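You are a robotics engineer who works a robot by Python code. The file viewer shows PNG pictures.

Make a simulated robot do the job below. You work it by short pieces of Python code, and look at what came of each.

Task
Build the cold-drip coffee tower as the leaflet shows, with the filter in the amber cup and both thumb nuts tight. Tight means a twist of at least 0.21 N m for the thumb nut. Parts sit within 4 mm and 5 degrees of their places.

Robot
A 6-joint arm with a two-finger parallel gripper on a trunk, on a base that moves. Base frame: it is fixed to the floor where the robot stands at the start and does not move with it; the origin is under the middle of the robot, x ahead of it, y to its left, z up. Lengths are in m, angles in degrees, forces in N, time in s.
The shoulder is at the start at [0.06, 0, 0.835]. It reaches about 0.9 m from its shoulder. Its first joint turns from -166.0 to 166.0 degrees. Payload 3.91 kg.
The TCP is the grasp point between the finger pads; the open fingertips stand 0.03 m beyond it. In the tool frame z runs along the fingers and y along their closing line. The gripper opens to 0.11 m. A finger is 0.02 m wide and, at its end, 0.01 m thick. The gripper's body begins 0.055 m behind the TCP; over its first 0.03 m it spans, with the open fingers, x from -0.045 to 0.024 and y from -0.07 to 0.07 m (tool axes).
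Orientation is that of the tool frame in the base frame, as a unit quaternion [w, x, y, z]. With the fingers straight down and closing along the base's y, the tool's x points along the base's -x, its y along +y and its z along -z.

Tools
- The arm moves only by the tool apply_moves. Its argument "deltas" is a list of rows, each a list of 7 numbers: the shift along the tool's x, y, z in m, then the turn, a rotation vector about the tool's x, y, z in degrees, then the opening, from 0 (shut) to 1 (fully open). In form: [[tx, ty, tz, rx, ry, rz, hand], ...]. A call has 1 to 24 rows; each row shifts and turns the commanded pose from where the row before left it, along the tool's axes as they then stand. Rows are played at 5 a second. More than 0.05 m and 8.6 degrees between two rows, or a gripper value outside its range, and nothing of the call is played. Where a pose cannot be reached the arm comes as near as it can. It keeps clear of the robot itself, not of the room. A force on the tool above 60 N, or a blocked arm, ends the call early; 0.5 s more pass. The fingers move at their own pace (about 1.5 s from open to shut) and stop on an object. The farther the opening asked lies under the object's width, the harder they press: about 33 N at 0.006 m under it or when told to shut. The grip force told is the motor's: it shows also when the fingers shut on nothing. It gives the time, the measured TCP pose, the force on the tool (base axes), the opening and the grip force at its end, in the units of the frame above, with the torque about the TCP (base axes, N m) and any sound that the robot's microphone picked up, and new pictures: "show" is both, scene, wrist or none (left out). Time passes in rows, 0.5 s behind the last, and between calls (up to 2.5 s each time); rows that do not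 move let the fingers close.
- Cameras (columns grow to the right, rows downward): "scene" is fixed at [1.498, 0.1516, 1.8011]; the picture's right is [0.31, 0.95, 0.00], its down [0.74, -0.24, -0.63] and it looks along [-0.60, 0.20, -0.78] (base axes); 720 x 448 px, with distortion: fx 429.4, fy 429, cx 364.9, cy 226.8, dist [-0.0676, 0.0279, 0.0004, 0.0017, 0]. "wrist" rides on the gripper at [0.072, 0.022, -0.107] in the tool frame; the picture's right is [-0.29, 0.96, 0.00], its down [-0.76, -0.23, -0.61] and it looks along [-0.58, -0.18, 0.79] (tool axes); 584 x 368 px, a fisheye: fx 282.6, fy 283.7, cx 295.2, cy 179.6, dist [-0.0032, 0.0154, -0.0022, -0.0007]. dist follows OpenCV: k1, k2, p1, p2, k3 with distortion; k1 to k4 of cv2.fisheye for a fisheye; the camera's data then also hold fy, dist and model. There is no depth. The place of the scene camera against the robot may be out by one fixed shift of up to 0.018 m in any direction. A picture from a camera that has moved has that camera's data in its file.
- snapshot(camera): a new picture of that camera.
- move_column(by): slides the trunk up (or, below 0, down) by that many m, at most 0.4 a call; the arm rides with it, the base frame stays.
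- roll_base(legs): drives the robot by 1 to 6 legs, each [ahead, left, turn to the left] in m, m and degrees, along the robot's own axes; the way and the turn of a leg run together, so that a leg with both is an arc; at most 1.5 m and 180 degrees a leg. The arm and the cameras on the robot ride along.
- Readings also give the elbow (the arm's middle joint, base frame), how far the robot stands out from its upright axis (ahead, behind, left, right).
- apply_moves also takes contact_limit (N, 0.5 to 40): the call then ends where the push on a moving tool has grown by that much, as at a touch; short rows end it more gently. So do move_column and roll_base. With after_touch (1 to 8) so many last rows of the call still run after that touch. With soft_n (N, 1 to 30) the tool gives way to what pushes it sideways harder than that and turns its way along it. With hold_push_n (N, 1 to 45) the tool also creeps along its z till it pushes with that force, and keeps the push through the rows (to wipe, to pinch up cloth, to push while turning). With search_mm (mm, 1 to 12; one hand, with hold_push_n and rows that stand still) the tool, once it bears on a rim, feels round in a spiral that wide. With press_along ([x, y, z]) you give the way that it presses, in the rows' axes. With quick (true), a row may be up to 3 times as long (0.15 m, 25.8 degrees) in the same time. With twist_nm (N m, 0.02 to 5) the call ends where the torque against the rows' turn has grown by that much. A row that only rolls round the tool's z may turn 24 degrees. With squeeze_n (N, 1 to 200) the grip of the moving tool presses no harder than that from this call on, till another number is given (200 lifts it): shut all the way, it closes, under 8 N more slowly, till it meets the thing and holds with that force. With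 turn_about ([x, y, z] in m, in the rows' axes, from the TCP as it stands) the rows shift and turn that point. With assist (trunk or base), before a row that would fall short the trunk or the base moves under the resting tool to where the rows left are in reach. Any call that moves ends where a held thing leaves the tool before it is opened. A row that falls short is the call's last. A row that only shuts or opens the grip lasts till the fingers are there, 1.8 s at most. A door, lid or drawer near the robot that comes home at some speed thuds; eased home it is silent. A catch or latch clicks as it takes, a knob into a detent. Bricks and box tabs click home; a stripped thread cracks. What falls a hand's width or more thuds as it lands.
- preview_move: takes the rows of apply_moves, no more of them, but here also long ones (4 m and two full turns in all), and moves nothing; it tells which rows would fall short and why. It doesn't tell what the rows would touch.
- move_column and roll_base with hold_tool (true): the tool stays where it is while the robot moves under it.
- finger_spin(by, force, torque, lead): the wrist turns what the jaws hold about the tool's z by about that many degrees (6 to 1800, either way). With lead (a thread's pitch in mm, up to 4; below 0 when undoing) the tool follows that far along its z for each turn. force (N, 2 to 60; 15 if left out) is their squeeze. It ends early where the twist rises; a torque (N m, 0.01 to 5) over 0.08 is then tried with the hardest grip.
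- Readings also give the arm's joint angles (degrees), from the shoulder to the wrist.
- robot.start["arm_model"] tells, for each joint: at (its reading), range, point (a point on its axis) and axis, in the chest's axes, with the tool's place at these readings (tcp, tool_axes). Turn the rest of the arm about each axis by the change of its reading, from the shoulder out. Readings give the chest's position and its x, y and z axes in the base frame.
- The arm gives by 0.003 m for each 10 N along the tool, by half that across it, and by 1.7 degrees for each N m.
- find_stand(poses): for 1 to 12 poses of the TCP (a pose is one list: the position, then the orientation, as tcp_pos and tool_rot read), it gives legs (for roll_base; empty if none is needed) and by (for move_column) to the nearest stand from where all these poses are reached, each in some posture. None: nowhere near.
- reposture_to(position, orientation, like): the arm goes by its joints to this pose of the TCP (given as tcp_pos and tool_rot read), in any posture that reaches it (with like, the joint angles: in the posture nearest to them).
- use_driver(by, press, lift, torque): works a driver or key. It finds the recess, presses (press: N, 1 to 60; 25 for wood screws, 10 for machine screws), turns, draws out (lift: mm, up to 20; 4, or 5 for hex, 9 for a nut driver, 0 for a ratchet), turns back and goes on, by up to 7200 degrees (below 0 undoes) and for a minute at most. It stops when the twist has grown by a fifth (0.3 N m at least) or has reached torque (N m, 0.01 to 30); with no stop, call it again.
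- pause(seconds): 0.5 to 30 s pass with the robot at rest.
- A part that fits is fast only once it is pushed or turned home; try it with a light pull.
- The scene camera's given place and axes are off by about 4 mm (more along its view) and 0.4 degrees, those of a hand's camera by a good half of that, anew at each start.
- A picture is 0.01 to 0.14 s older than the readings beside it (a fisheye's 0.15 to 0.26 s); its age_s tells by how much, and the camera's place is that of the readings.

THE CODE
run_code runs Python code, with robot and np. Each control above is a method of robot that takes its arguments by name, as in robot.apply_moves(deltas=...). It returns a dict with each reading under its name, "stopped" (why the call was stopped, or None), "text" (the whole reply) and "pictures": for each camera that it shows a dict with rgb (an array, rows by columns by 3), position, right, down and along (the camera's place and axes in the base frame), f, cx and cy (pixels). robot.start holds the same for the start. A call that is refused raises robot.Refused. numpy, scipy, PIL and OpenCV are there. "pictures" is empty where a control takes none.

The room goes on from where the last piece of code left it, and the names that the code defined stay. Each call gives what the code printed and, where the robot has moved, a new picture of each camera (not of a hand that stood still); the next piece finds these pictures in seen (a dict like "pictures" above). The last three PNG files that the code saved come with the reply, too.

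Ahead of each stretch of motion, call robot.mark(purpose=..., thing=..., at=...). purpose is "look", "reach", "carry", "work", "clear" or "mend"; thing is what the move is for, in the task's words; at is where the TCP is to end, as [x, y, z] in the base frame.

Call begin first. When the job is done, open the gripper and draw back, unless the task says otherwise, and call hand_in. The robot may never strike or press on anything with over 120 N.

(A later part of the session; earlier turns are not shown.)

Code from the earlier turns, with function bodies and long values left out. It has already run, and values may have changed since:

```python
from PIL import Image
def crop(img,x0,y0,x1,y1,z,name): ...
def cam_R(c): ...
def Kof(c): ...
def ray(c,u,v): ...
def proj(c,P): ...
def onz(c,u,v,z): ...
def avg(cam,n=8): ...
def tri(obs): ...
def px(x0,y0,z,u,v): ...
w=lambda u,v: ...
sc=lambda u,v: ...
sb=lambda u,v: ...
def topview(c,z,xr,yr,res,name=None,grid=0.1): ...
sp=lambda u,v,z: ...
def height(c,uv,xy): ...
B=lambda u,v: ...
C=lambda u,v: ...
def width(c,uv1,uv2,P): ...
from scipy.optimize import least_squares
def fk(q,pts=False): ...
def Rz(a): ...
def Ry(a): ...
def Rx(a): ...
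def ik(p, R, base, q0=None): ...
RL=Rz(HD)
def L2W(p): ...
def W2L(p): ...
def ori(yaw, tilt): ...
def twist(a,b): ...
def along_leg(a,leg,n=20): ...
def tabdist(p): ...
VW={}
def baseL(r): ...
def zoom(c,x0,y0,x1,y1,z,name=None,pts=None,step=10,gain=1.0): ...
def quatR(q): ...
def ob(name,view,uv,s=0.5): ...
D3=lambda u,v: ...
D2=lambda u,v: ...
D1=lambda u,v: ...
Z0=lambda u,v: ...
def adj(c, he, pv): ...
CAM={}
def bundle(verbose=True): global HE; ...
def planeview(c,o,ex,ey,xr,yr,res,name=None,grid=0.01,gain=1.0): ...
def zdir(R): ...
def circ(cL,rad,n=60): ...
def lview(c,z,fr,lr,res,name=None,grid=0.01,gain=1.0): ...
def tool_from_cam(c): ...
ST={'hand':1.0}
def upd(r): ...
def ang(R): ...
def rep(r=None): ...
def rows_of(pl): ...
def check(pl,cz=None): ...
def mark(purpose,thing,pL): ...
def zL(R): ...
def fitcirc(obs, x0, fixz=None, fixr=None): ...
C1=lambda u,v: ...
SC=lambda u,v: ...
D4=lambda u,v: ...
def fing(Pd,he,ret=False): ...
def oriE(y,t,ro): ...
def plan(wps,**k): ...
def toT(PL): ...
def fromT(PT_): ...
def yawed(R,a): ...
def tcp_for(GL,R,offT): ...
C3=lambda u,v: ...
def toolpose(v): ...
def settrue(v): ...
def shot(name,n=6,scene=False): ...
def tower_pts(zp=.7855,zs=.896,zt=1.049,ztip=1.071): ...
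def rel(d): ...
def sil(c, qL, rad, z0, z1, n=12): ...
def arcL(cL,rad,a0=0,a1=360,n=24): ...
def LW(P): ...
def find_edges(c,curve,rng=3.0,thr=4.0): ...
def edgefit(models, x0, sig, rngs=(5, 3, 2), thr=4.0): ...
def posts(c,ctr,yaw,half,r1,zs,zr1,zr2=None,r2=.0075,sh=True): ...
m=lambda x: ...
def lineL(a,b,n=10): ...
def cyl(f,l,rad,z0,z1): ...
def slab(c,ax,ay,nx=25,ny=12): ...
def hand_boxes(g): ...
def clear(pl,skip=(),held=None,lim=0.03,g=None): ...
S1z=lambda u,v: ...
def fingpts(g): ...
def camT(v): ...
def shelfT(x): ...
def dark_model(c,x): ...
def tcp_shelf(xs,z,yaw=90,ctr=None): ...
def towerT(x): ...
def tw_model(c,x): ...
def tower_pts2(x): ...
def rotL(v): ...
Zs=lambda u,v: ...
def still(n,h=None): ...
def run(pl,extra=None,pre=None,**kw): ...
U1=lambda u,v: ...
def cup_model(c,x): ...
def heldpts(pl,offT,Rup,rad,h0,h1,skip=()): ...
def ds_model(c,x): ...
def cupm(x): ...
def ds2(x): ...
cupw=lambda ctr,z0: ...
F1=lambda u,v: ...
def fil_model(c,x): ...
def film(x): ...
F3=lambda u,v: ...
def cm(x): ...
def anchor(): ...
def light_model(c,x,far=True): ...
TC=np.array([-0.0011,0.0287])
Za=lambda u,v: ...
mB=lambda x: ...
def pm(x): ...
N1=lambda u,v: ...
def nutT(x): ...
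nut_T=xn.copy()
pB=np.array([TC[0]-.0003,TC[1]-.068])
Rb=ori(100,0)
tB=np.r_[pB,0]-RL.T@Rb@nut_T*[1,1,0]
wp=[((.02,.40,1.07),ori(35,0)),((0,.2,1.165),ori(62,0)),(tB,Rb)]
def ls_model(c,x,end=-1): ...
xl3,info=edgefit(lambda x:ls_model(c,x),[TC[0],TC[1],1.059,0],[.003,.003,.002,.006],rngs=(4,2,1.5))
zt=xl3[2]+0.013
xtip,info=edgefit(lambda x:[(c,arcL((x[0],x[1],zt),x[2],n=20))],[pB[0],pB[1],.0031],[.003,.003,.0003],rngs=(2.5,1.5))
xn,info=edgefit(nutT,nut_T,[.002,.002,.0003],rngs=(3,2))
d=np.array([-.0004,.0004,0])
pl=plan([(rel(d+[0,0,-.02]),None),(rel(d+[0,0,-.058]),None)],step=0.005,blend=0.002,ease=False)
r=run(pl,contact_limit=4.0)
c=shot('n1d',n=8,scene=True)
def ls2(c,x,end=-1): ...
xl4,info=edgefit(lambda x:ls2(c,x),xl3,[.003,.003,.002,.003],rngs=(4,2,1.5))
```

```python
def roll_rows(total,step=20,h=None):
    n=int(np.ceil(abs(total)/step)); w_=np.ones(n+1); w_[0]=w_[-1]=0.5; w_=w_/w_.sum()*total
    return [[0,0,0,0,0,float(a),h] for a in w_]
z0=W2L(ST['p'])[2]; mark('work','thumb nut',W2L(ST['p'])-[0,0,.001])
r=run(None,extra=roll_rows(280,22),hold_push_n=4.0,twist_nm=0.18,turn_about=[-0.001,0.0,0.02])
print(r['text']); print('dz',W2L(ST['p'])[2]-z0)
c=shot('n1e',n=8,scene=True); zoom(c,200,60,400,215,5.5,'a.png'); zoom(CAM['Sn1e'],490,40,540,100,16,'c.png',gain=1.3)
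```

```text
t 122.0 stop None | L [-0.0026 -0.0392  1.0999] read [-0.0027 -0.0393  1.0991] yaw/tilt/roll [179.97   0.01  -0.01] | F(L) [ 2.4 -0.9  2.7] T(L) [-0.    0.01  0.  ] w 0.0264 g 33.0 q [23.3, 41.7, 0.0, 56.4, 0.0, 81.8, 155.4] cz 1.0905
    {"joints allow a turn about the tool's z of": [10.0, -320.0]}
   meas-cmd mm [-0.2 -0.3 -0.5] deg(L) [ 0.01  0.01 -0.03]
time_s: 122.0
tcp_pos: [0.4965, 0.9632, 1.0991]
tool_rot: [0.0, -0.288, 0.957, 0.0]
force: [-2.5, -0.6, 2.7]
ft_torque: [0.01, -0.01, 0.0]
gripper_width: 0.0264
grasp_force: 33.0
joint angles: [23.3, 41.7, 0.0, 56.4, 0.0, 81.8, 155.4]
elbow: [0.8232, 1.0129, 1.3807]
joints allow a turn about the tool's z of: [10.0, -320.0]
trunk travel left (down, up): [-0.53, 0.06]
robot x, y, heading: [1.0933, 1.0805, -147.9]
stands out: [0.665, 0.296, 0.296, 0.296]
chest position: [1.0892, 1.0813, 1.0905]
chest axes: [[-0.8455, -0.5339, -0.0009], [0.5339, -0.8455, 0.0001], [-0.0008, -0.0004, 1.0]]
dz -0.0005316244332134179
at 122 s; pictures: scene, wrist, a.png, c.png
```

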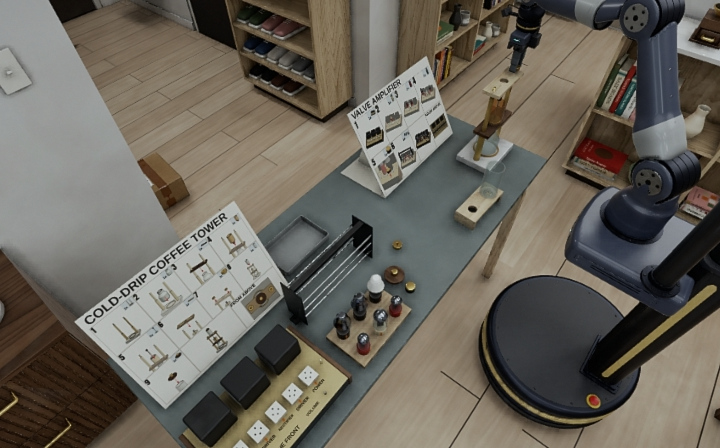

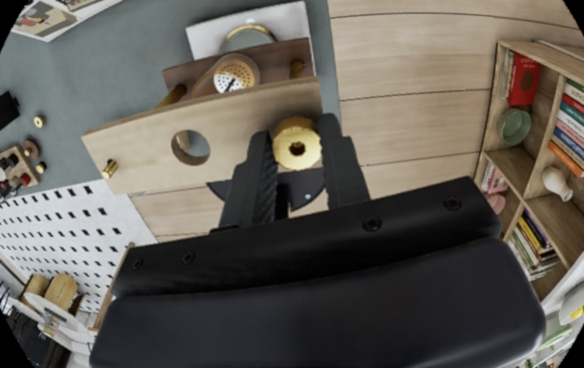

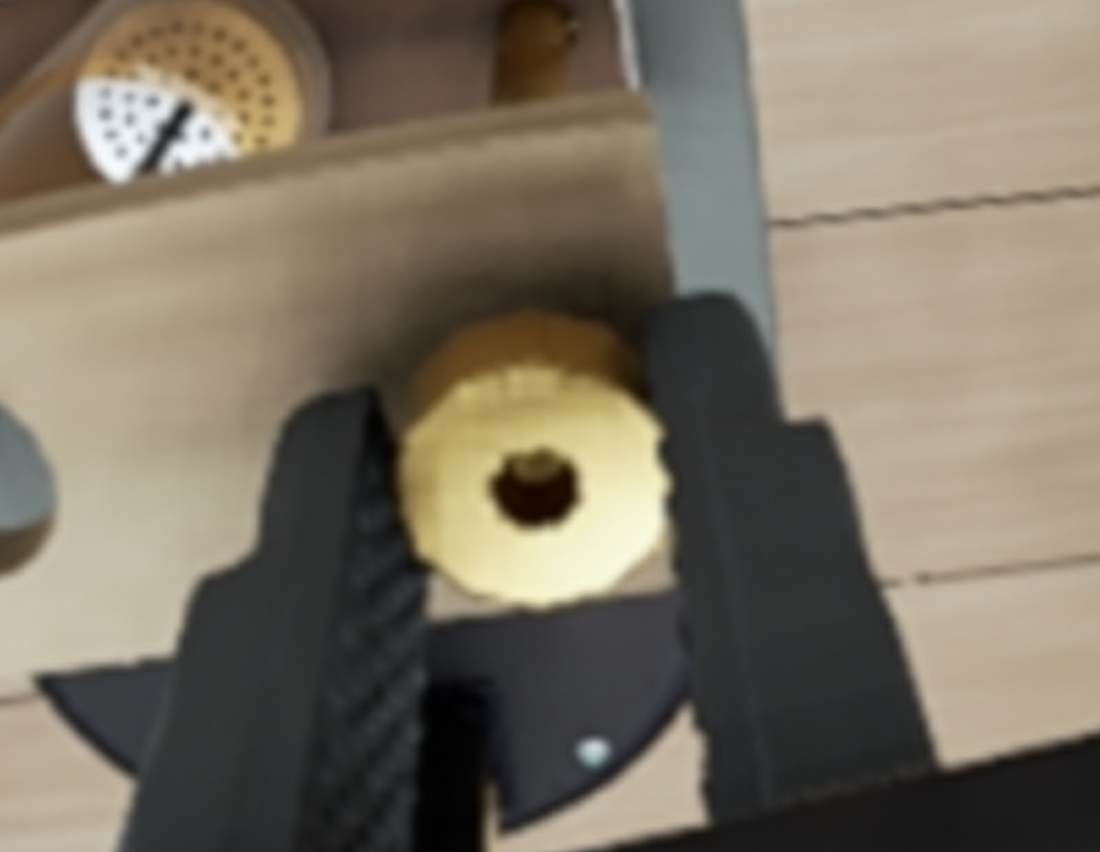

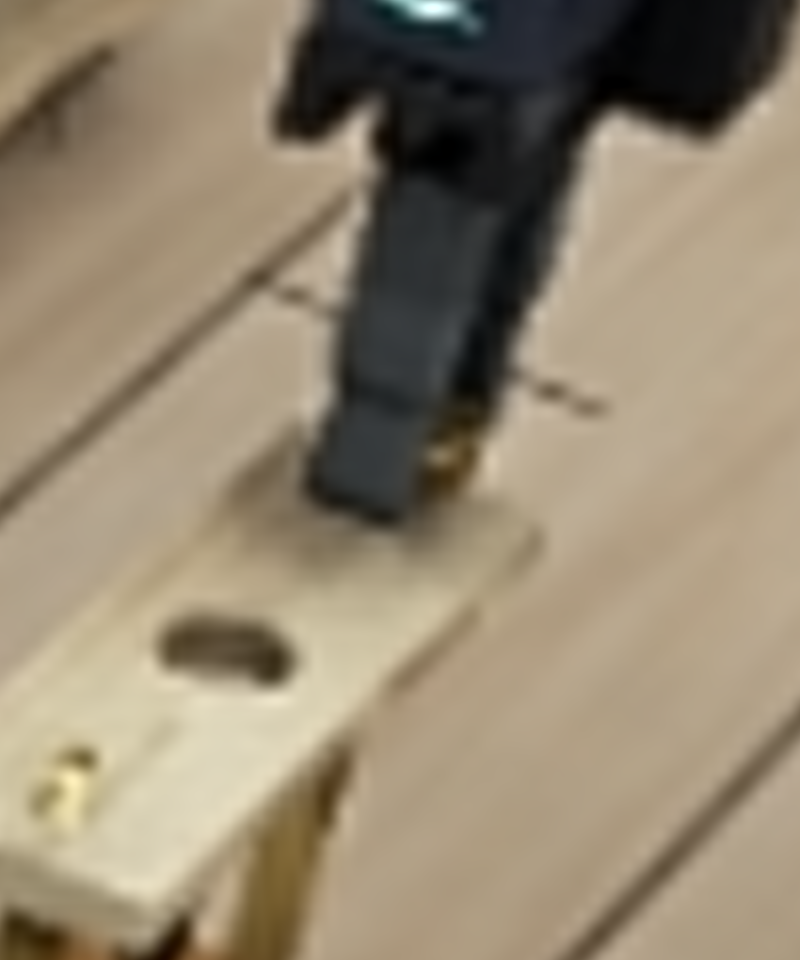

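```python
anchor()
def ls3(c,x):
    T=towerT(x)
    return [(c,T(arcL((0,0,0),.0134,n=30))),(c,T(lineL((.028,-.08,-.0105),(.028,.08,-.0105),30))),(c,T(lineL((-.028,-.005,0),(-.028,.04,0),12))),(c,T(lineL((.025,-.085,0),(.014,-.085,0),5))),(c,T(lineL((.025,.085,0),(-.025,.085,0),12)))]
xl5,info=edgefit(lambda x:ls3(c,x),xl3,[.003,.003,.003,.006],rngs=(4,2,1.5)); print(xl5,info,'hole B',towerT(xl5)([[0,-.068,0]]))
ct=camT('n1e'); xn2,info=edgefit(nutT,nut_T,[.002,.002,.0003],rngs=(3,2)); print(xn2,info); nb=fromT(xn2+[0,0,.014]); print('nut bottom',nb,'gap',nb[2]-xl5[2],'tcp',W2L(ST['p']))
zoom(c,70,60,370,215,5,'a.png',pts=[(LW(np.vstack([k for _,k in ls3(c,xl5)])),(255,0,0))])
```

```text
[ 0.0005  0.0312  1.0593 -0.058 ] {'n': 44, 'med': 0.57, 'out': 9} hole B [[-0.0035 -0.0367  1.0593]]
[-0.0037 -0.0009  0.0226] {'n': 44, 'med': 0.24, 'out': 3}
nut bottom [-0.0063 -0.0384  1.0633] gap 0.004013808330588509 tcp [-0.0026 -0.0392  1.0999]
at 122 s; pictures: a.png
```

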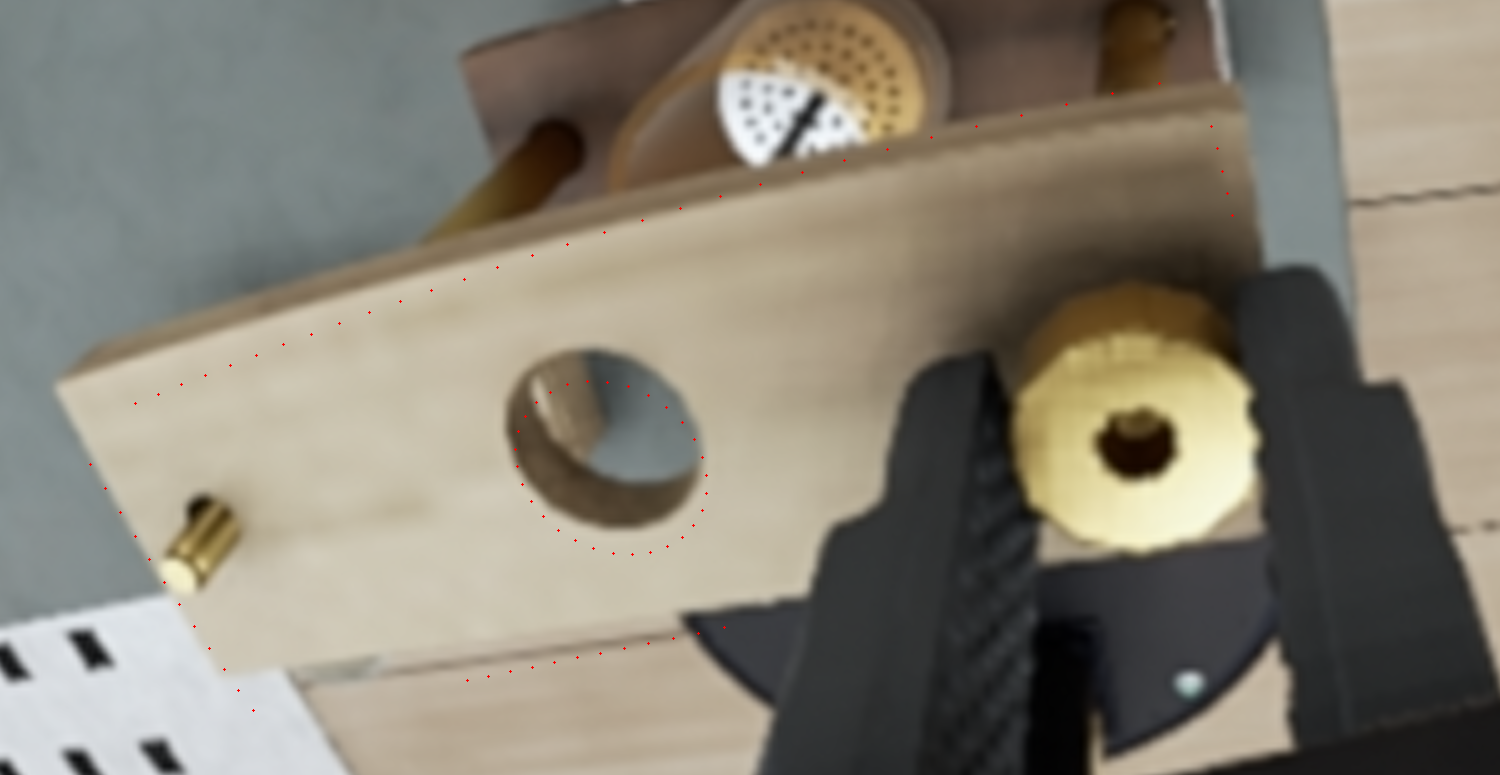

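```python
Ze=lambda u,v:px(70,60,5,u,v)
pts3=np.array([[.028,.085,0],[.028,-.085,0],[0,0,0],[-.028,.085,0],[0,.068,.013]]); uv=np.array([Ze(54,385),Ze(1247,113),Ze(604,438),Ze(228,675),Ze(178,574)])
s_=least_squares(lambda x:(proj(c,LW(towerT(x)(pts3)))-uv).ravel(),xl3,x_scale=1e-3); print(s_.x,s_.fun)
xl5,info=edgefit(lambda x:ls3(c,x),s_.x,[.003,.003,.003,.006],rngs=(2,1.5)); print(xl5,info,'hole B',towerT(xl5)([[0,-.068,0]]))
nb=fromT(nut_T+[0,0,.014]); print(nb,'gap',nb[2]-xl5[2])
zoom(c,70,60,370,215,5,'a.png',pts=[(LW(np.vstack([k for _,k in ls3(c,xl5)])),(255,0,0)),(ST['p']+arcL(nut_T,.0138)@ST['R'].T,(0,0,255)),(ST['p']+arcL(nut_T,.0041)@ST['R'].T,(0,0,255))])
a=zoom(CAM['Sn1a'],450,55,535,180,7,gain=1.3); b=zoom(CAM['Sn1e'],450,55,535,180,7,gain=1.3); Image.fromarray(np.hstack([a,b])).save('b.png')
```

```text
[ 0.0051  0.0289  1.0603 -0.1339] [ 0.7477 -0.4753 -0.2575 -0.3811  0.5213  0.6889 -0.6122  0.364  -0.3893 -0.0778]
[ 0.0058  0.0288  1.0614 -0.1314] {'n': 86, 'med': 0.17, 'out': 0} hole B [[-0.0031 -0.0386  1.0614]]
[-0.0036 -0.0391  1.0673] gap 0.005980415656694049
at 122 s; pictures: a.png, b.png
```

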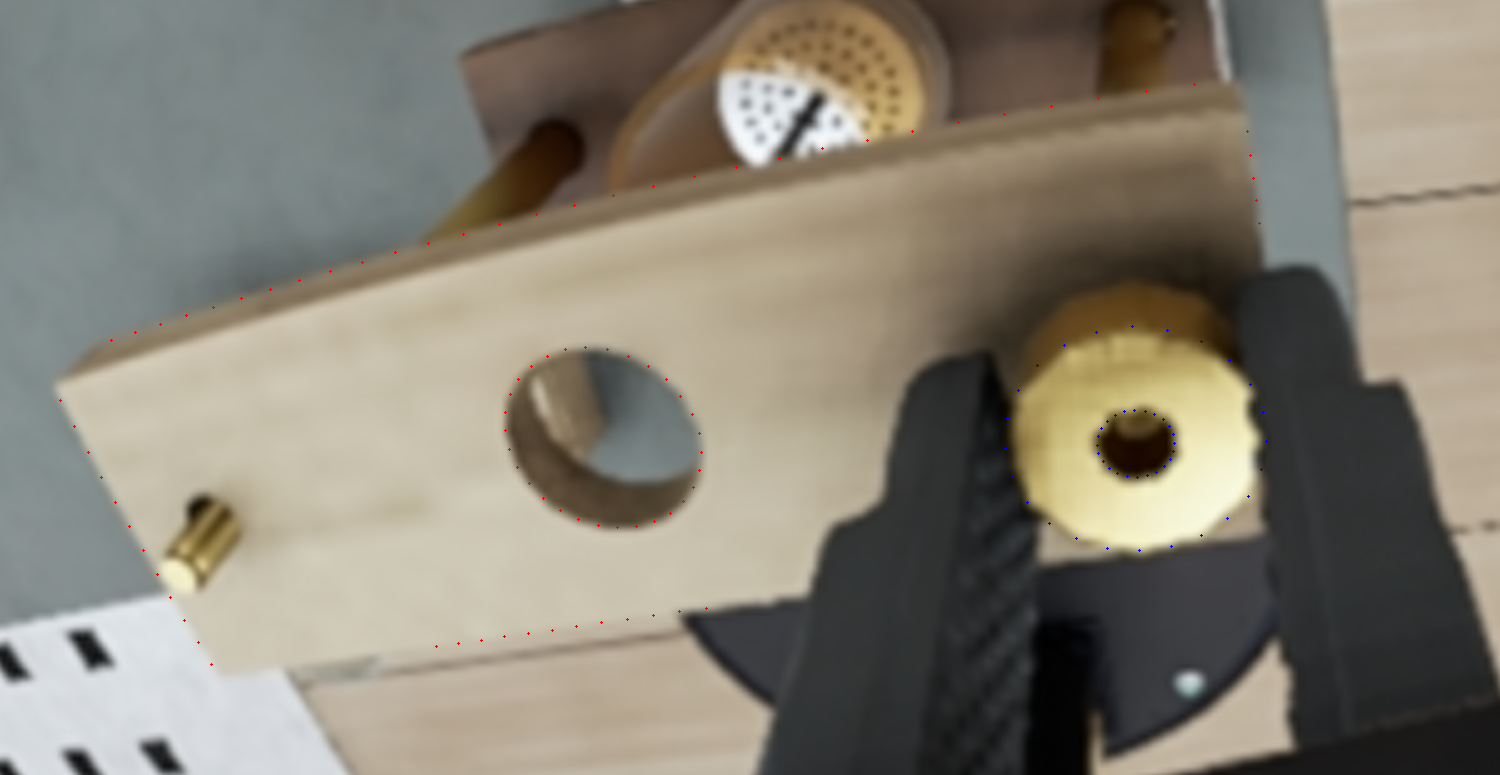

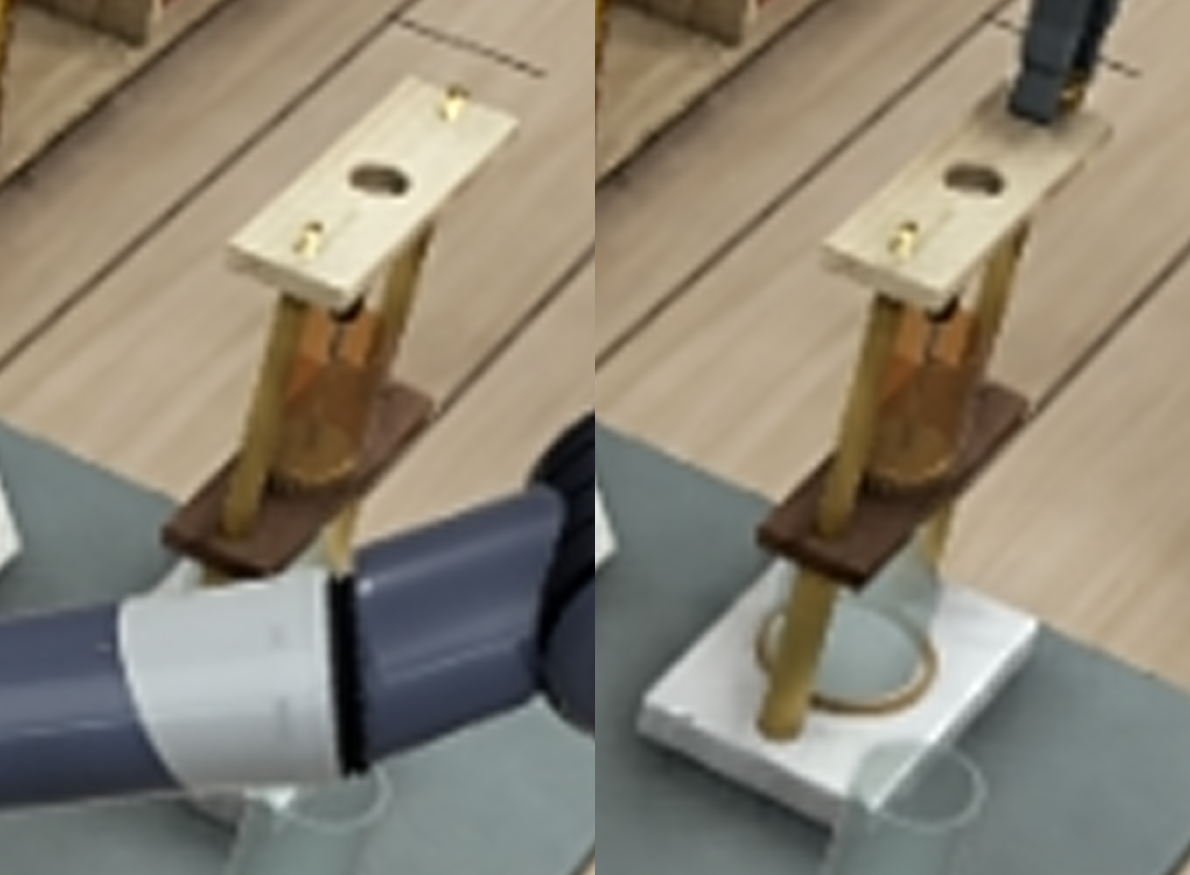

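```python
mark('work','thumb nut',W2L(ST['p'])-[0,0,.006])
r=robot.finger_spin(by=1800,force=15,torque=0.30,lead=1.25); print(r['text']); upd(r); rep()
c=shot('n1f',n=8,scene=True); zoom(c,130,20,450,230,4.6,'a.png'); zoom(CAM['Sn1f'],450,35,545,180,7,'c.png',gain=1.3)
```

```text
time_s: 189.9
tcp_pos: [0.4962, 0.9633, 1.0982]
tool_rot: [-0.001, -0.367, 0.93, 0.0]
force: [0.0, -0.1, 0.8]
mean force: [-0.05, -0.25, 0.14]
ft_torque: [0.03, -0.04, 0.0]
gripper_width: 0.0417
grasp_force: 0.1
joint angles: [23.3, 41.7, 0.0, 56.7, 0.0, 81.4, 146.0]
elbow: [0.8232, 1.0129, 1.3807]
trunk travel left (down, up): [-0.53, 0.06]
robot x, y, heading: [1.0933, 1.0805, -147.9]
stands out: [0.666, 0.296, 0.296, 0.296]
chest position: [1.0892, 1.0813, 1.0905]
chest axes: [[-0.8455, -0.5339, -0.0009], [0.5339, -0.8455, 0.0001], [-0.0008, -0.0004, 1.0]]
fingers rolled: 1070.0
strokes: 7
t 189.9 stop None | L [-0.0011 -0.0377  1.0975] read [-0.0025 -0.0395  1.0982] yaw/tilt/roll [-170.52   -0.07    0.03] | F(L) [0.1 0.1 0.8] T(L) [-0.    0.05  0.  ] w 0.0417 g 0.1 q [23.3, 41.7, 0.0, 56.7, 0.0, 81.4, 146.0] cz 1.0905
    {'mean force': [-0.05, -0.25, 0.14], 'fingers rolled': 1070.0, 'strokes': 7}
at 190 s; pictures: scene, wrist, a.png, c.png
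```

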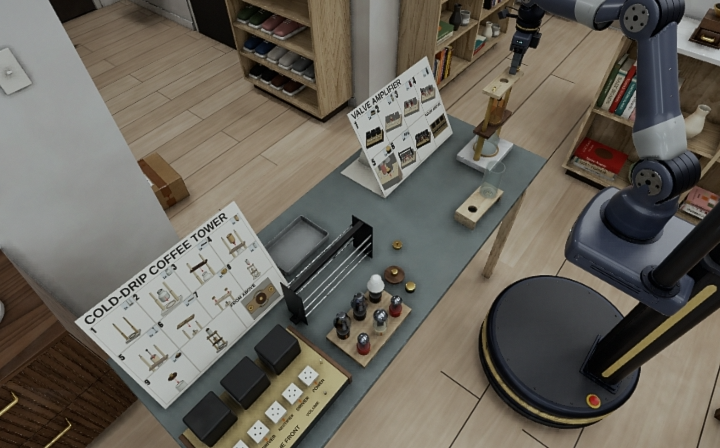

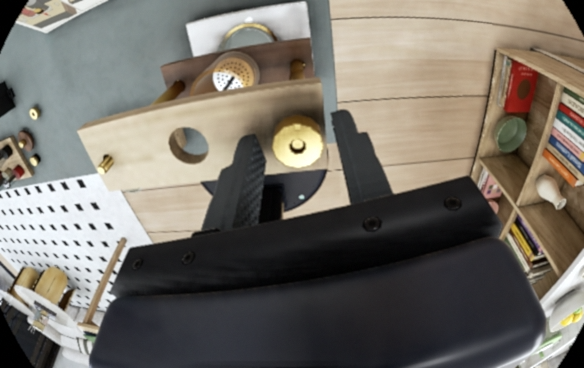

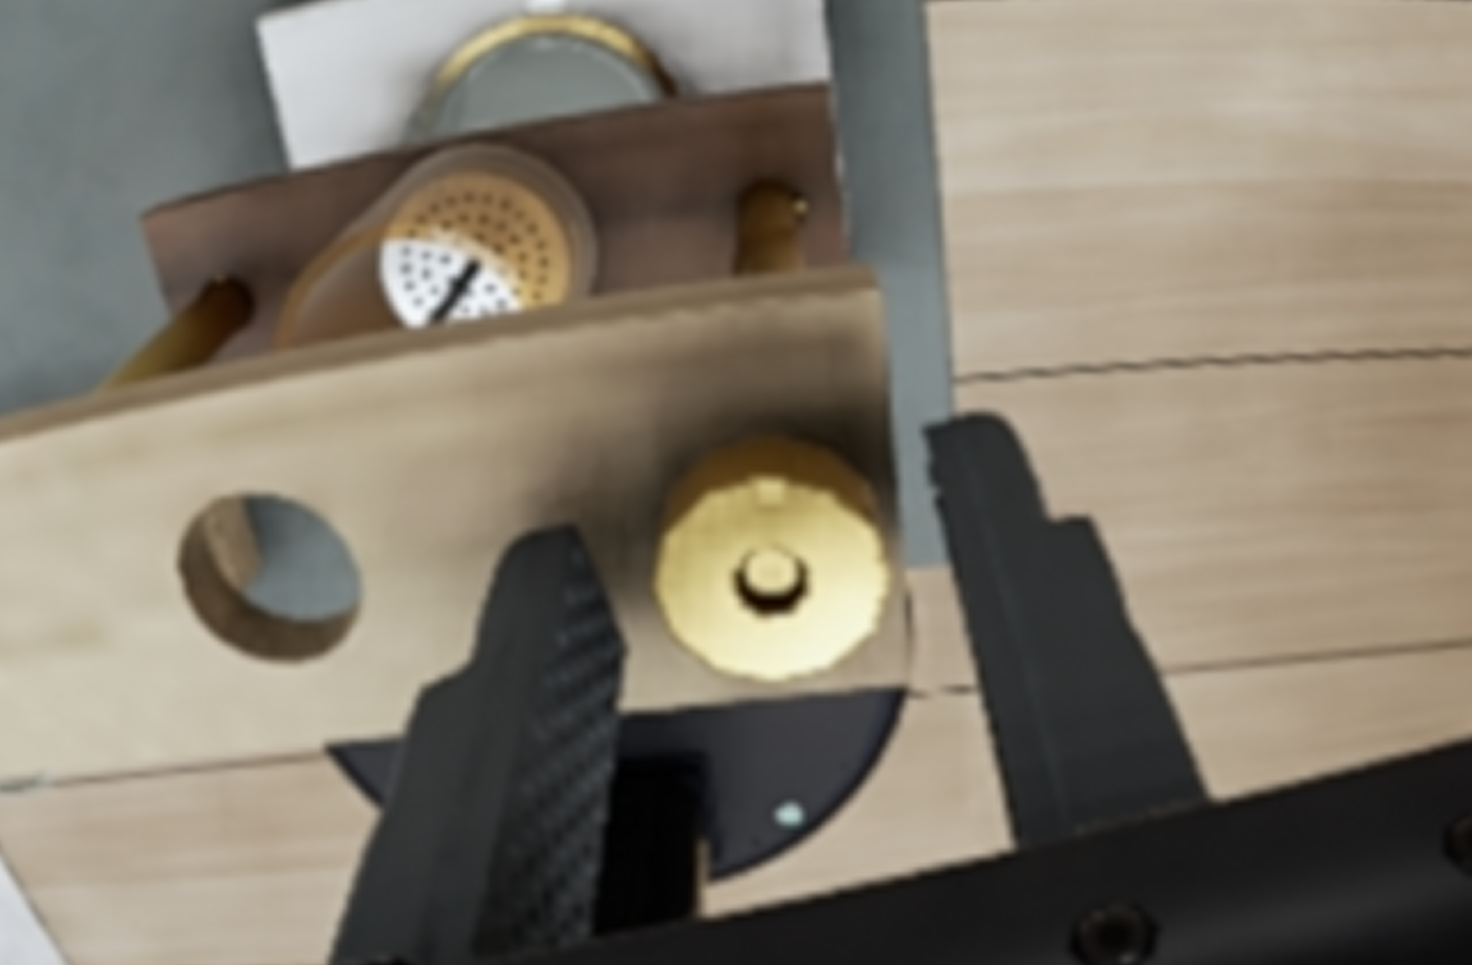

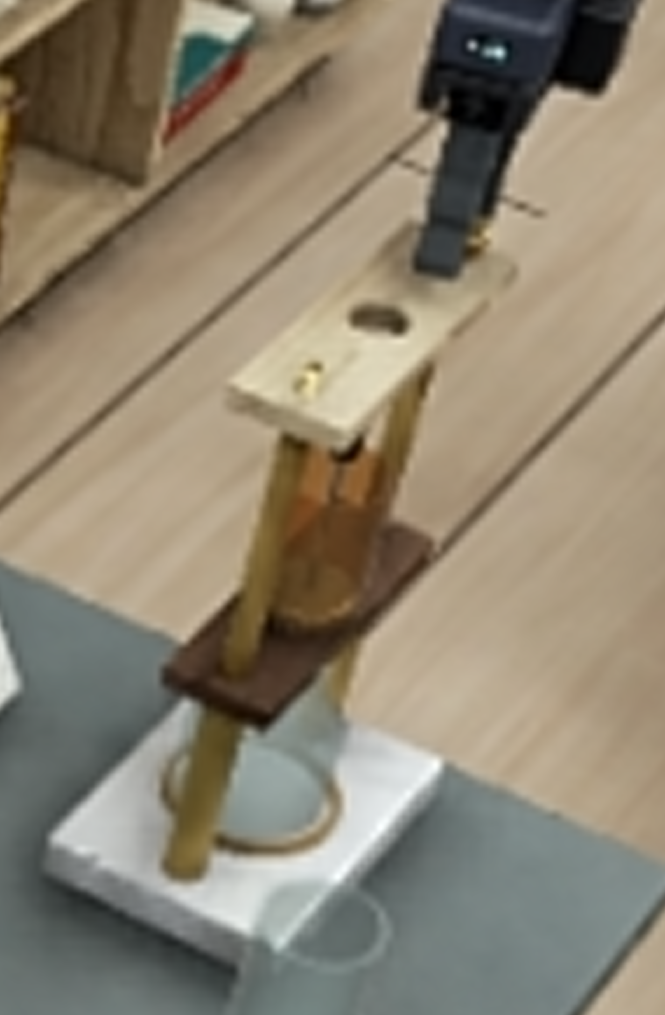

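```python
def shelf_now(c,x0=None):
    x0=[TC[0],TC[1]+.001,1.060,-.004] if x0 is None else x0
    return edgefit(lambda x:ls3(c,x),x0,[.003,.003,.003,.006],rngs=(4,2,1.5))
xl6,info=shelf_now(c); print(xl6,info,'hole B',towerT(xl6)([[0,-.068,0]]))
hb=towerT(xl6)([[0,-.068,0]])[0]
xn3,info=edgefit(lambda x:[(c,arcL(x[:3],x[3],n=48))],[hb[0],hb[1],1.077,.0138],[.0005,.0005,.003,.0001],rngs=(3,2)); print('nut top',xn3,info,'above shelf',xn3[2]-xl6[2],'tool',toT(xn3[:3]))
mark('work','thumb nut',W2L(ST['p'])-[0,0,.003])
r=robot.finger_spin(by=1080,force=15,torque=0.30,lead=1.25); print(r['text']); upd(r); rep()
c=shot('n1g',n=8,scene=True); zoom(c,130,20,450,230,4.6,'a.png'); zoom(CAM['Sn1g'],450,35,545,180,7,'c.png',gain=1.3)
```

```text
[-0.0011  0.0305  1.0611 -0.0029] {'n': 88, 'med': 0.19, 'out': 10} hole B [[-0.0013 -0.0375  1.0611]]
nut top [-0.0015 -0.038   1.0779  0.0131] {'n': 48, 'med': 0.19, 'out': 0} above shelf 0.016807128834012364 tool [-0.0005  0.0003  0.0196]
time_s: 253.7
tcp_pos: [0.4976, 0.9647, 1.0963]
tool_rot: [0.003, -0.368, 0.93, 0.0]
force: [-0.9, 0.0, 0.6]
mean force: [0.39, 0.03, -0.19]
ft_torque: [0.02, -0.02, 0.0]
gripper_width: 0.0413
grasp_force: 0.0
joint angles: [23.4, 41.8, 0.0, 56.6, -0.1, 81.8, 145.7]
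elbow: [0.8199, 1.0158, 1.3826]
trunk travel left (down, up): [-0.53, 0.06]
robot x, y, heading: [1.0933, 1.0805, -147.9]
stands out: [0.666, 0.296, 0.296, 0.296]
chest position: [1.0892, 1.0813, 1.0905]
chest axes: [[-0.8455, -0.5339, -0.0009], [0.5339, -0.8455, 0.0001], [-0.0008, -0.0004, 1.0]]
fingers rolled: 900.0
strokes: 6
t 253.7 stop None | L [-0.003  -0.0403  1.0975] read [-0.0044 -0.0399  1.0963] yaw/tilt/roll [-170.41    0.36   -0.13] | F(L) [ 0.7 -0.5  0.6] T(L) [-0.01  0.03  0.  ] w 0.0413 g 0.0 q [23.4, 41.8, 0.0, 56.6, -0.1, 81.8, 145.7] cz 1.0905
    {'mean force': [0.39, 0.03, -0.19], 'fingers rolled': 900.0, 'strokes': 6}
at 254 s; pictures: scene, wrist, a.png, c.png
```

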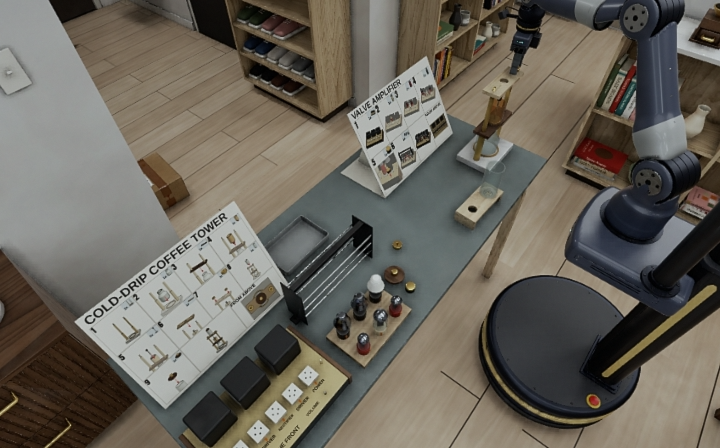

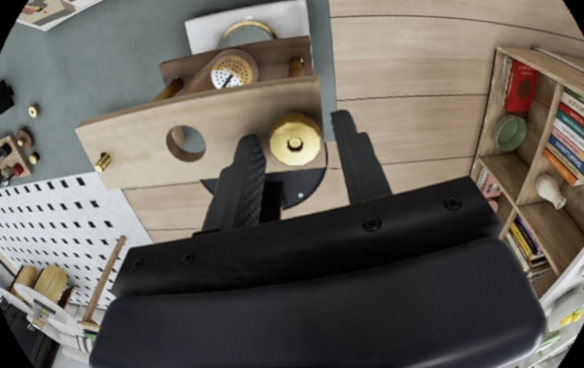

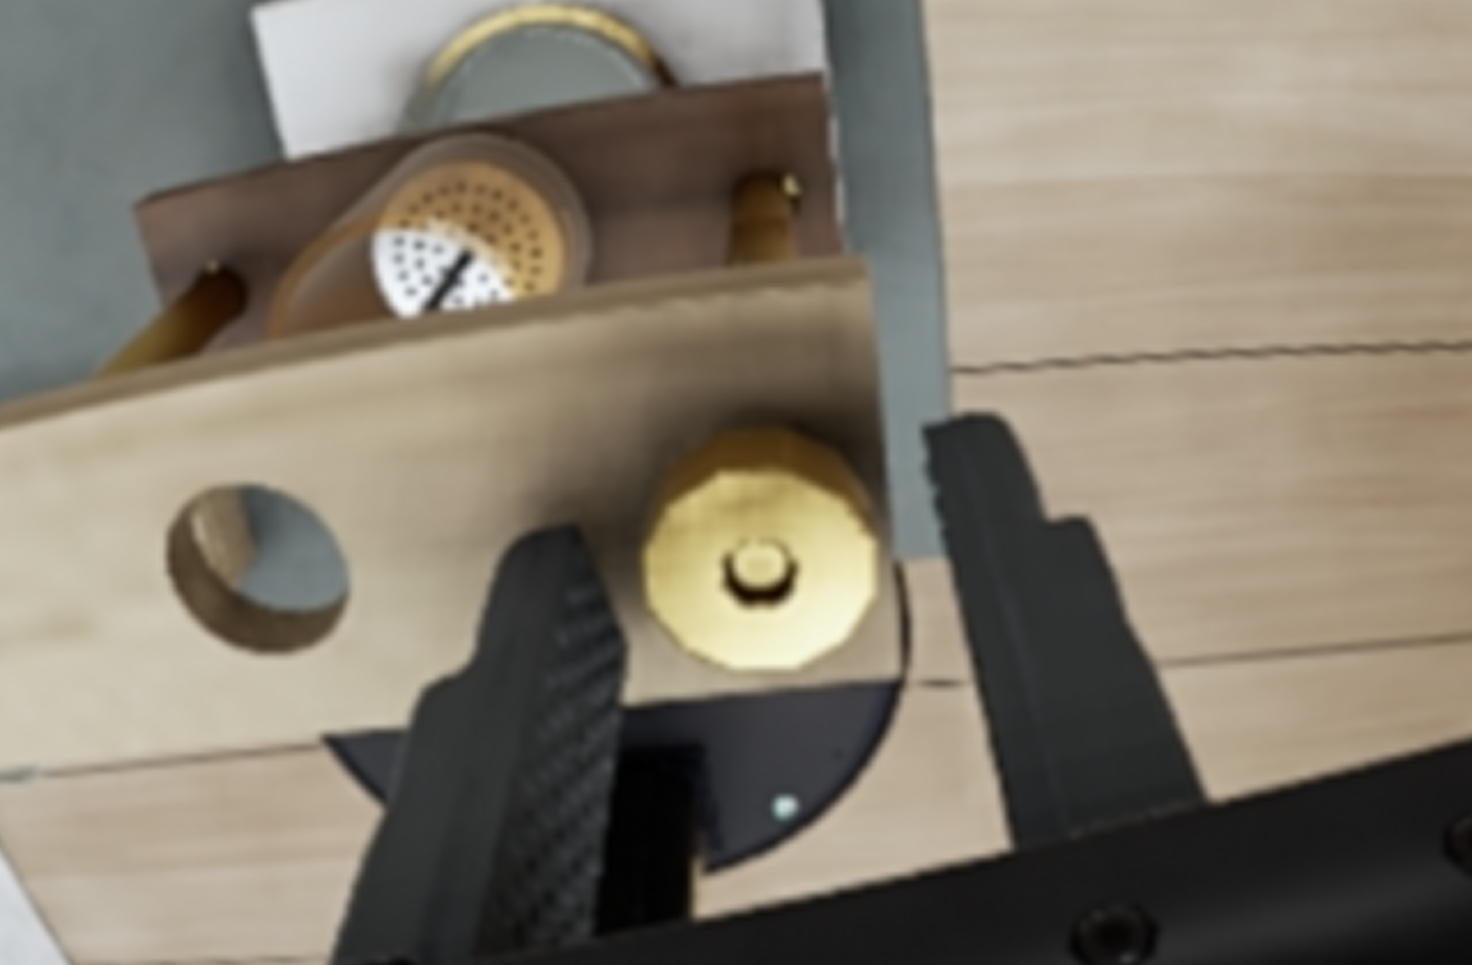

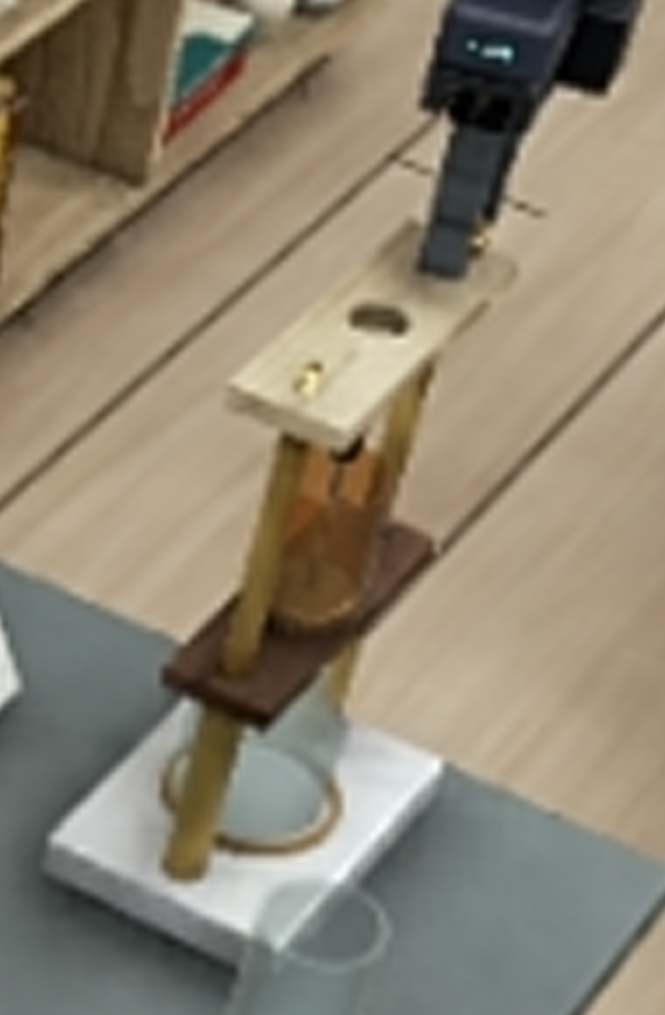

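```python
outs=[]
for v in ('n1f','n1g'):
    c=CAM[v]; ST['p'],ST['R']=tool_from_cam(VW[v])
    xl6,info=shelf_now(c,[TC[0],TC[1],1.061,-.004]); hb=towerT(xl6)([[0,-.068,0]])[0]; print(v,xl6,info,hb)
    xb,i1=edgefit(lambda x:[(c,arcL((x[0],x[1],xl6[2]+.015),x[2],n=48))],[hb[0],hb[1],.0135],[.003,.003,.001],rngs=(3,2)); print('  nut top at +15',xb,i1,toT((xb[0],xb[1],xl6[2]+.015)))
    u0,v0=proj(c,L2W((xb[0],xb[1],xl6[2]+.015)))[0]
    outs.append(zoom(c,u0-35,v0-40,u0+35,v0+35,10.5,pts=[(LW(np.vstack([arcL((xb[0],xb[1],xl6[2]+.015),.0138,n=48),arcL((xb[0],xb[1],xl6[2]+.015),.0042),arcL((xb[0],xb[1],xl6[2]+.013),.003,n=12)])),(255,0,0))])[:780,:730])
Image.fromarray(np.hstack(outs)).save('a.png')
s=robot.snapshot(camera='wrist'); print([k for k in s.keys()], s.get('ft_torque'), s['text'][:300])
```

```text
n1f [-0.0011  0.0305  1.0611 -0.0029] {'n': 88, 'med': 0.2, 'out': 10} [-0.0013 -0.0375  1.0611]
  nut top at +15 [-0.0025 -0.0379  0.0133] {'n': 48, 'med': 0.18, 'out': 0} [-0.0015  0.      0.0214]
n1g [-0.0017  0.0291  1.0614 -0.0048] {'n': 87, 'med': 0.17, 'out': 9} [-0.002  -0.0389  1.0614]
  nut top at +15 [-0.0031 -0.0394  0.0133] {'n': 48, 'med': 0.17, 'out': 0} [ 0.0002 -0.0009  0.0211]
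['stopped', 'text', 'taken', 'pictures'] None taken
at 254 s; pictures: a.png
```

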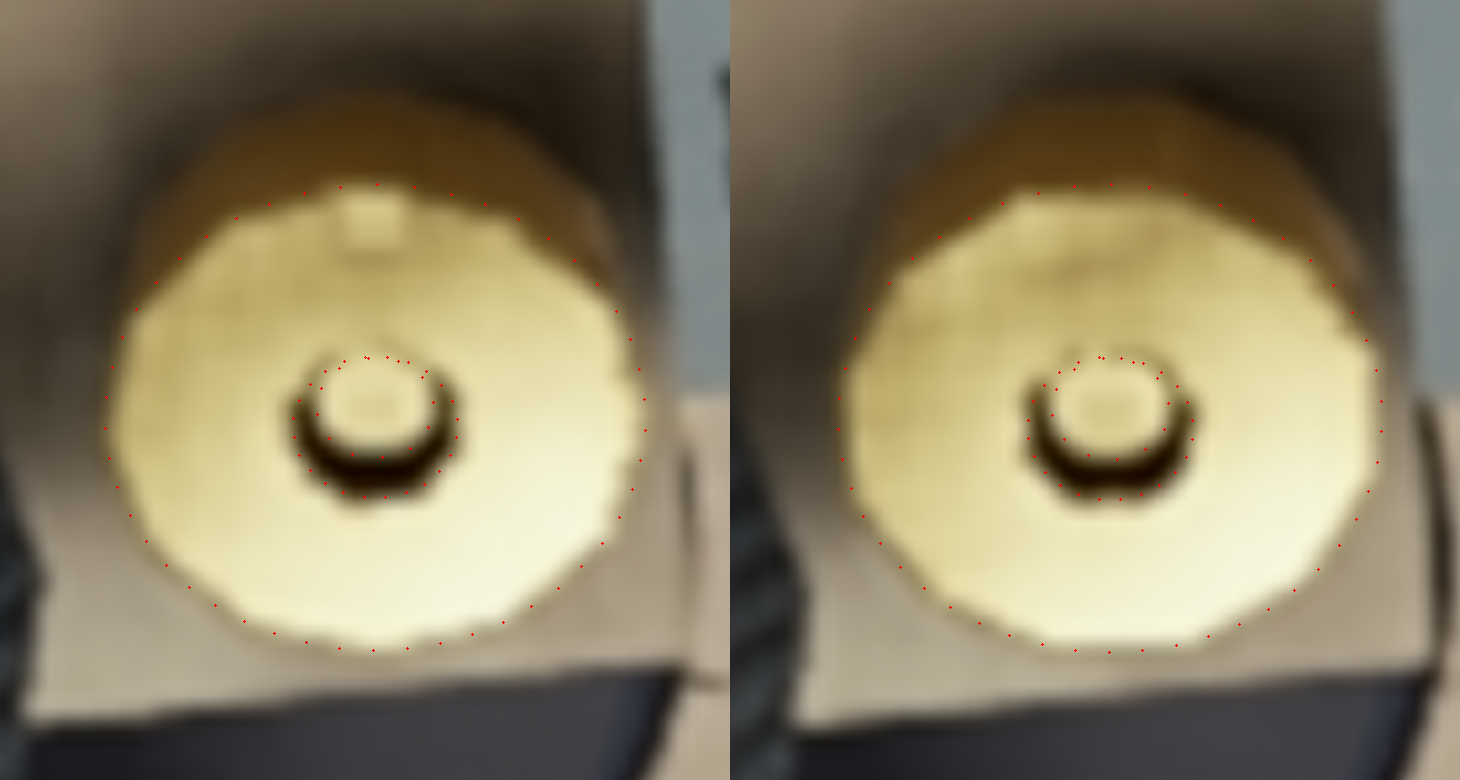

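```python
ST['cp']=W2L(ST['p']); ST['cR']=ST['R'].copy(); y0=ang(ST['R'])[0]
Rn=ori(y0+15,0); d=RL.T@ST['R']@np.array([.0005,-.0009,.0018])
mark('work','thumb nut',rel(d))
pl=plan([(rel(d),Rn,.33)],h0=.375,dstep=8,ease=False); ST['hand']=.375
r=run(pl,extra=still(1)+still(2,0.0),squeeze_n=200)
r=run(None,extra=[[0,0,0,0,0,1.0,None]]*24,twist_nm=0.30); print(r['text'])
```

```text
t 255.5 stop None | L [-0.0032 -0.0377  1.0951] read [-0.0033 -0.0392  1.0945] yaw/tilt/roll [-155.4     0.08    0.  ] | F(L) [ 2.7 -3.2  0. ] T(L) [ 0.17 -0.01  0.02] w 0.0261 g 32.9 q [23.2, 41.7, 0.0, 57.2, -0.1, 80.9, 130.9] cz 1.0905
    {'mean force': [-1.31, 0.95, 0.2], "joints allow a turn about the tool's z of": [40.0, -300.0]}
   meas-cmd mm [-0.5  1.6 -0.6] deg(L) [-0.04  0.07  0.  ]
t 256.4 stop stopped in row 3: the torque grew by the amount asked; the commanded pose is now the measured one | L [-0.0041 -0.0385  1.095 ] read [-0.0035 -0.0392  1.0946] yaw/tilt/roll [-155.79    0.17    0.02] | F(L) [ 1.4 -0.3 -0.9] T(L) [-0.17 -0.07 -0.08] w 0.0261 g 33.4 q [23.3, 41.7, 0.0, 57.2, -0.1, 80.9, 131.4] cz 1.0905
    {"joints allow a turn about the tool's z of": [40.0, -300.0], 'stopped in row 3': 'the torque grew by the amount asked; the commanded pose is now the measured one'}
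   meas-cmd mm [0. 0. 0.] deg(L) [-0.05  0.16 23.62]
time_s: 256.4
tcp_pos: [0.4972, 0.9636, 1.0946]
tool_rot: [-0.001, -0.483, 0.876, 0.002]
force: [-1.3, -0.5, -0.9]
ft_torque: [0.1, 0.15, -0.08]
gripper_width: 0.0261
grasp_force: 33.4
joint angles: [23.3, 41.7, 0.0, 57.2, -0.1, 80.9, 131.4]
elbow: [0.8209, 1.0151, 1.3847]
joints allow a turn about the tool's z of: [40.0, -300.0]
trunk travel left (down, up): [-0.53, 0.06]
robot x, y, heading: [1.0933, 1.0805, -147.9]
stands out: [0.663, 0.296, 0.296, 0.296]
chest position: [1.0891, 1.0813, 1.0905]
chest axes: [[-0.8455, -0.534, -0.0011], [0.534, -0.8455, 0.0001], [-0.001, -0.0004, 1.0]]
stopped in row 3: the torque grew by the amount asked; the commanded pose is now the measured one
at 256 s; pictures: scene, wrist
```

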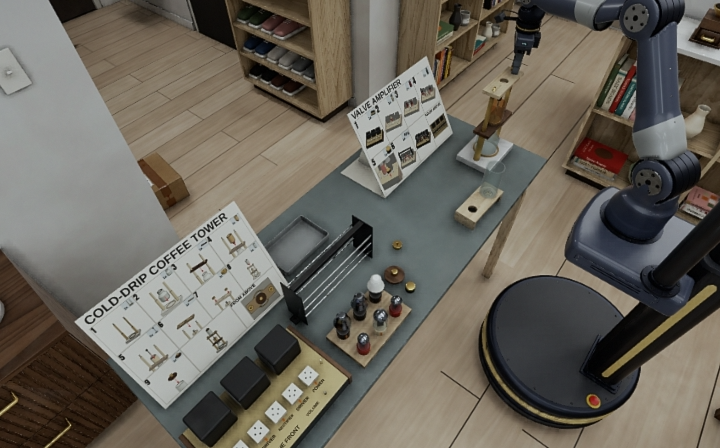

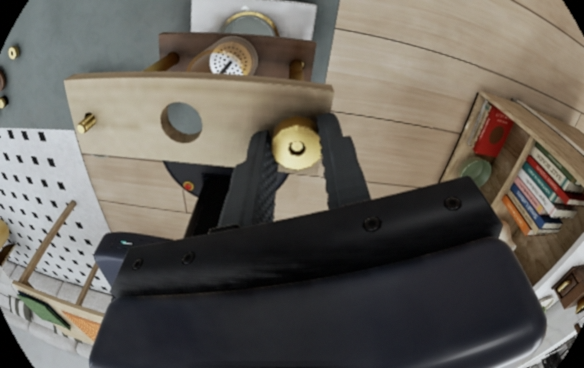

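```python
def tq(n=3):
    T=[];J=[]
    for i in range(n):
        r=robot.pause(seconds=0.5); T.append(r['ft_torque']); J.append(r['joint angles'][6])
    return np.round(np.array(T)[:,2],2),J
def twist_step(a):
    r=robot.apply_moves(deltas=[[0,0,0,0,0,a,0.0],[0,0,0,0,0,0,0.0]],show='none'); ST['r']=r
    print('step',a,'Tz',r['ft_torque'],'F',r['force'],'J7',r['joint angles'][6],r['stopped'],{k:v for k,v in r.items() if 'sound' in k or 'heard' in k}); return r
mark('work','thumb nut',W2L(ST['p']))
r=twist_step(0.6)
for i in range(4):
    if r['ft_torque'][2]>0.25: break
    r=twist_step(0.35)
print(tq(2))
```

```text
step 0.6 Tz [-0.04, 0.04, 0.26] F [1.2, 1.0, -0.4] J7 131.4 None {}
(array([0.09, 0.14]), [131.6, 131.7])
at 258 s; pictures: scene, wrist
```

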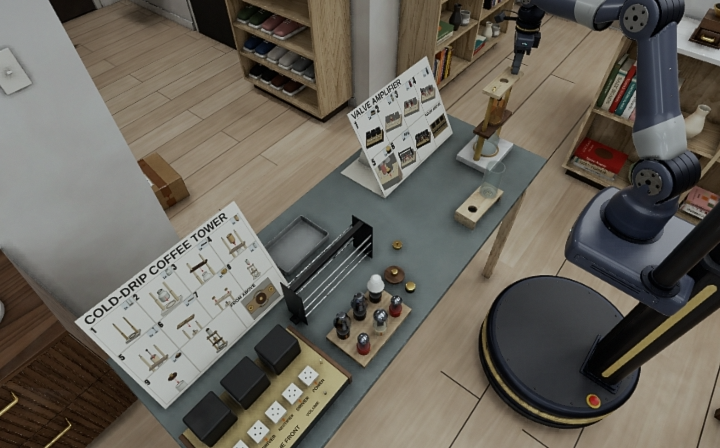

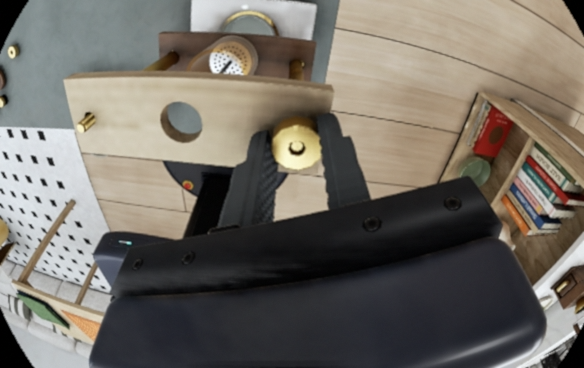

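```python
c0_=shot('n1h',n=6)
mark('work','thumb nut',W2L(ST['p']))
Ts=[]
for i in range(8):
    r=robot.apply_moves(deltas=[[0,0,0,0,0,0.3,0.0],[0,0,0,0,0,0.3,0.0]],show='none'); Ts.append(r['ft_torque'][2])
    print(r['time_s'],r['ft_torque'],r['force'],r['joint angles'][6],r['gripper_width'],r['stopped'],[k for k in r if 'sound' in k or 'hear' in k])
    if len(Ts)>=2 and min(Ts[-2:])>=0.30 or Ts[-1]>0.45: break
upd(r); c=shot('n1i',n=6)
a=zoom(c0_,260,105,335,180,9.5); b=zoom(c,260,105,335,180,9.5); Image.fromarray(np.hstack([a,b])).save('a.png')
```

```text
258.4 [-0.11, -0.09, 0.18] [-0.6, 3.3, 0.0] 131.8 0.0261 None []
259.0 [0.1, 0.03, 0.31] [-1.5, -0.1, -0.5] 132.4 0.0262 None []
259.6 [0.01, 0.0, 0.33] [-0.8, 2.7, -0.6] 133.0 0.0262 None []
at 260 s; pictures: scene, wrist, a.png
```

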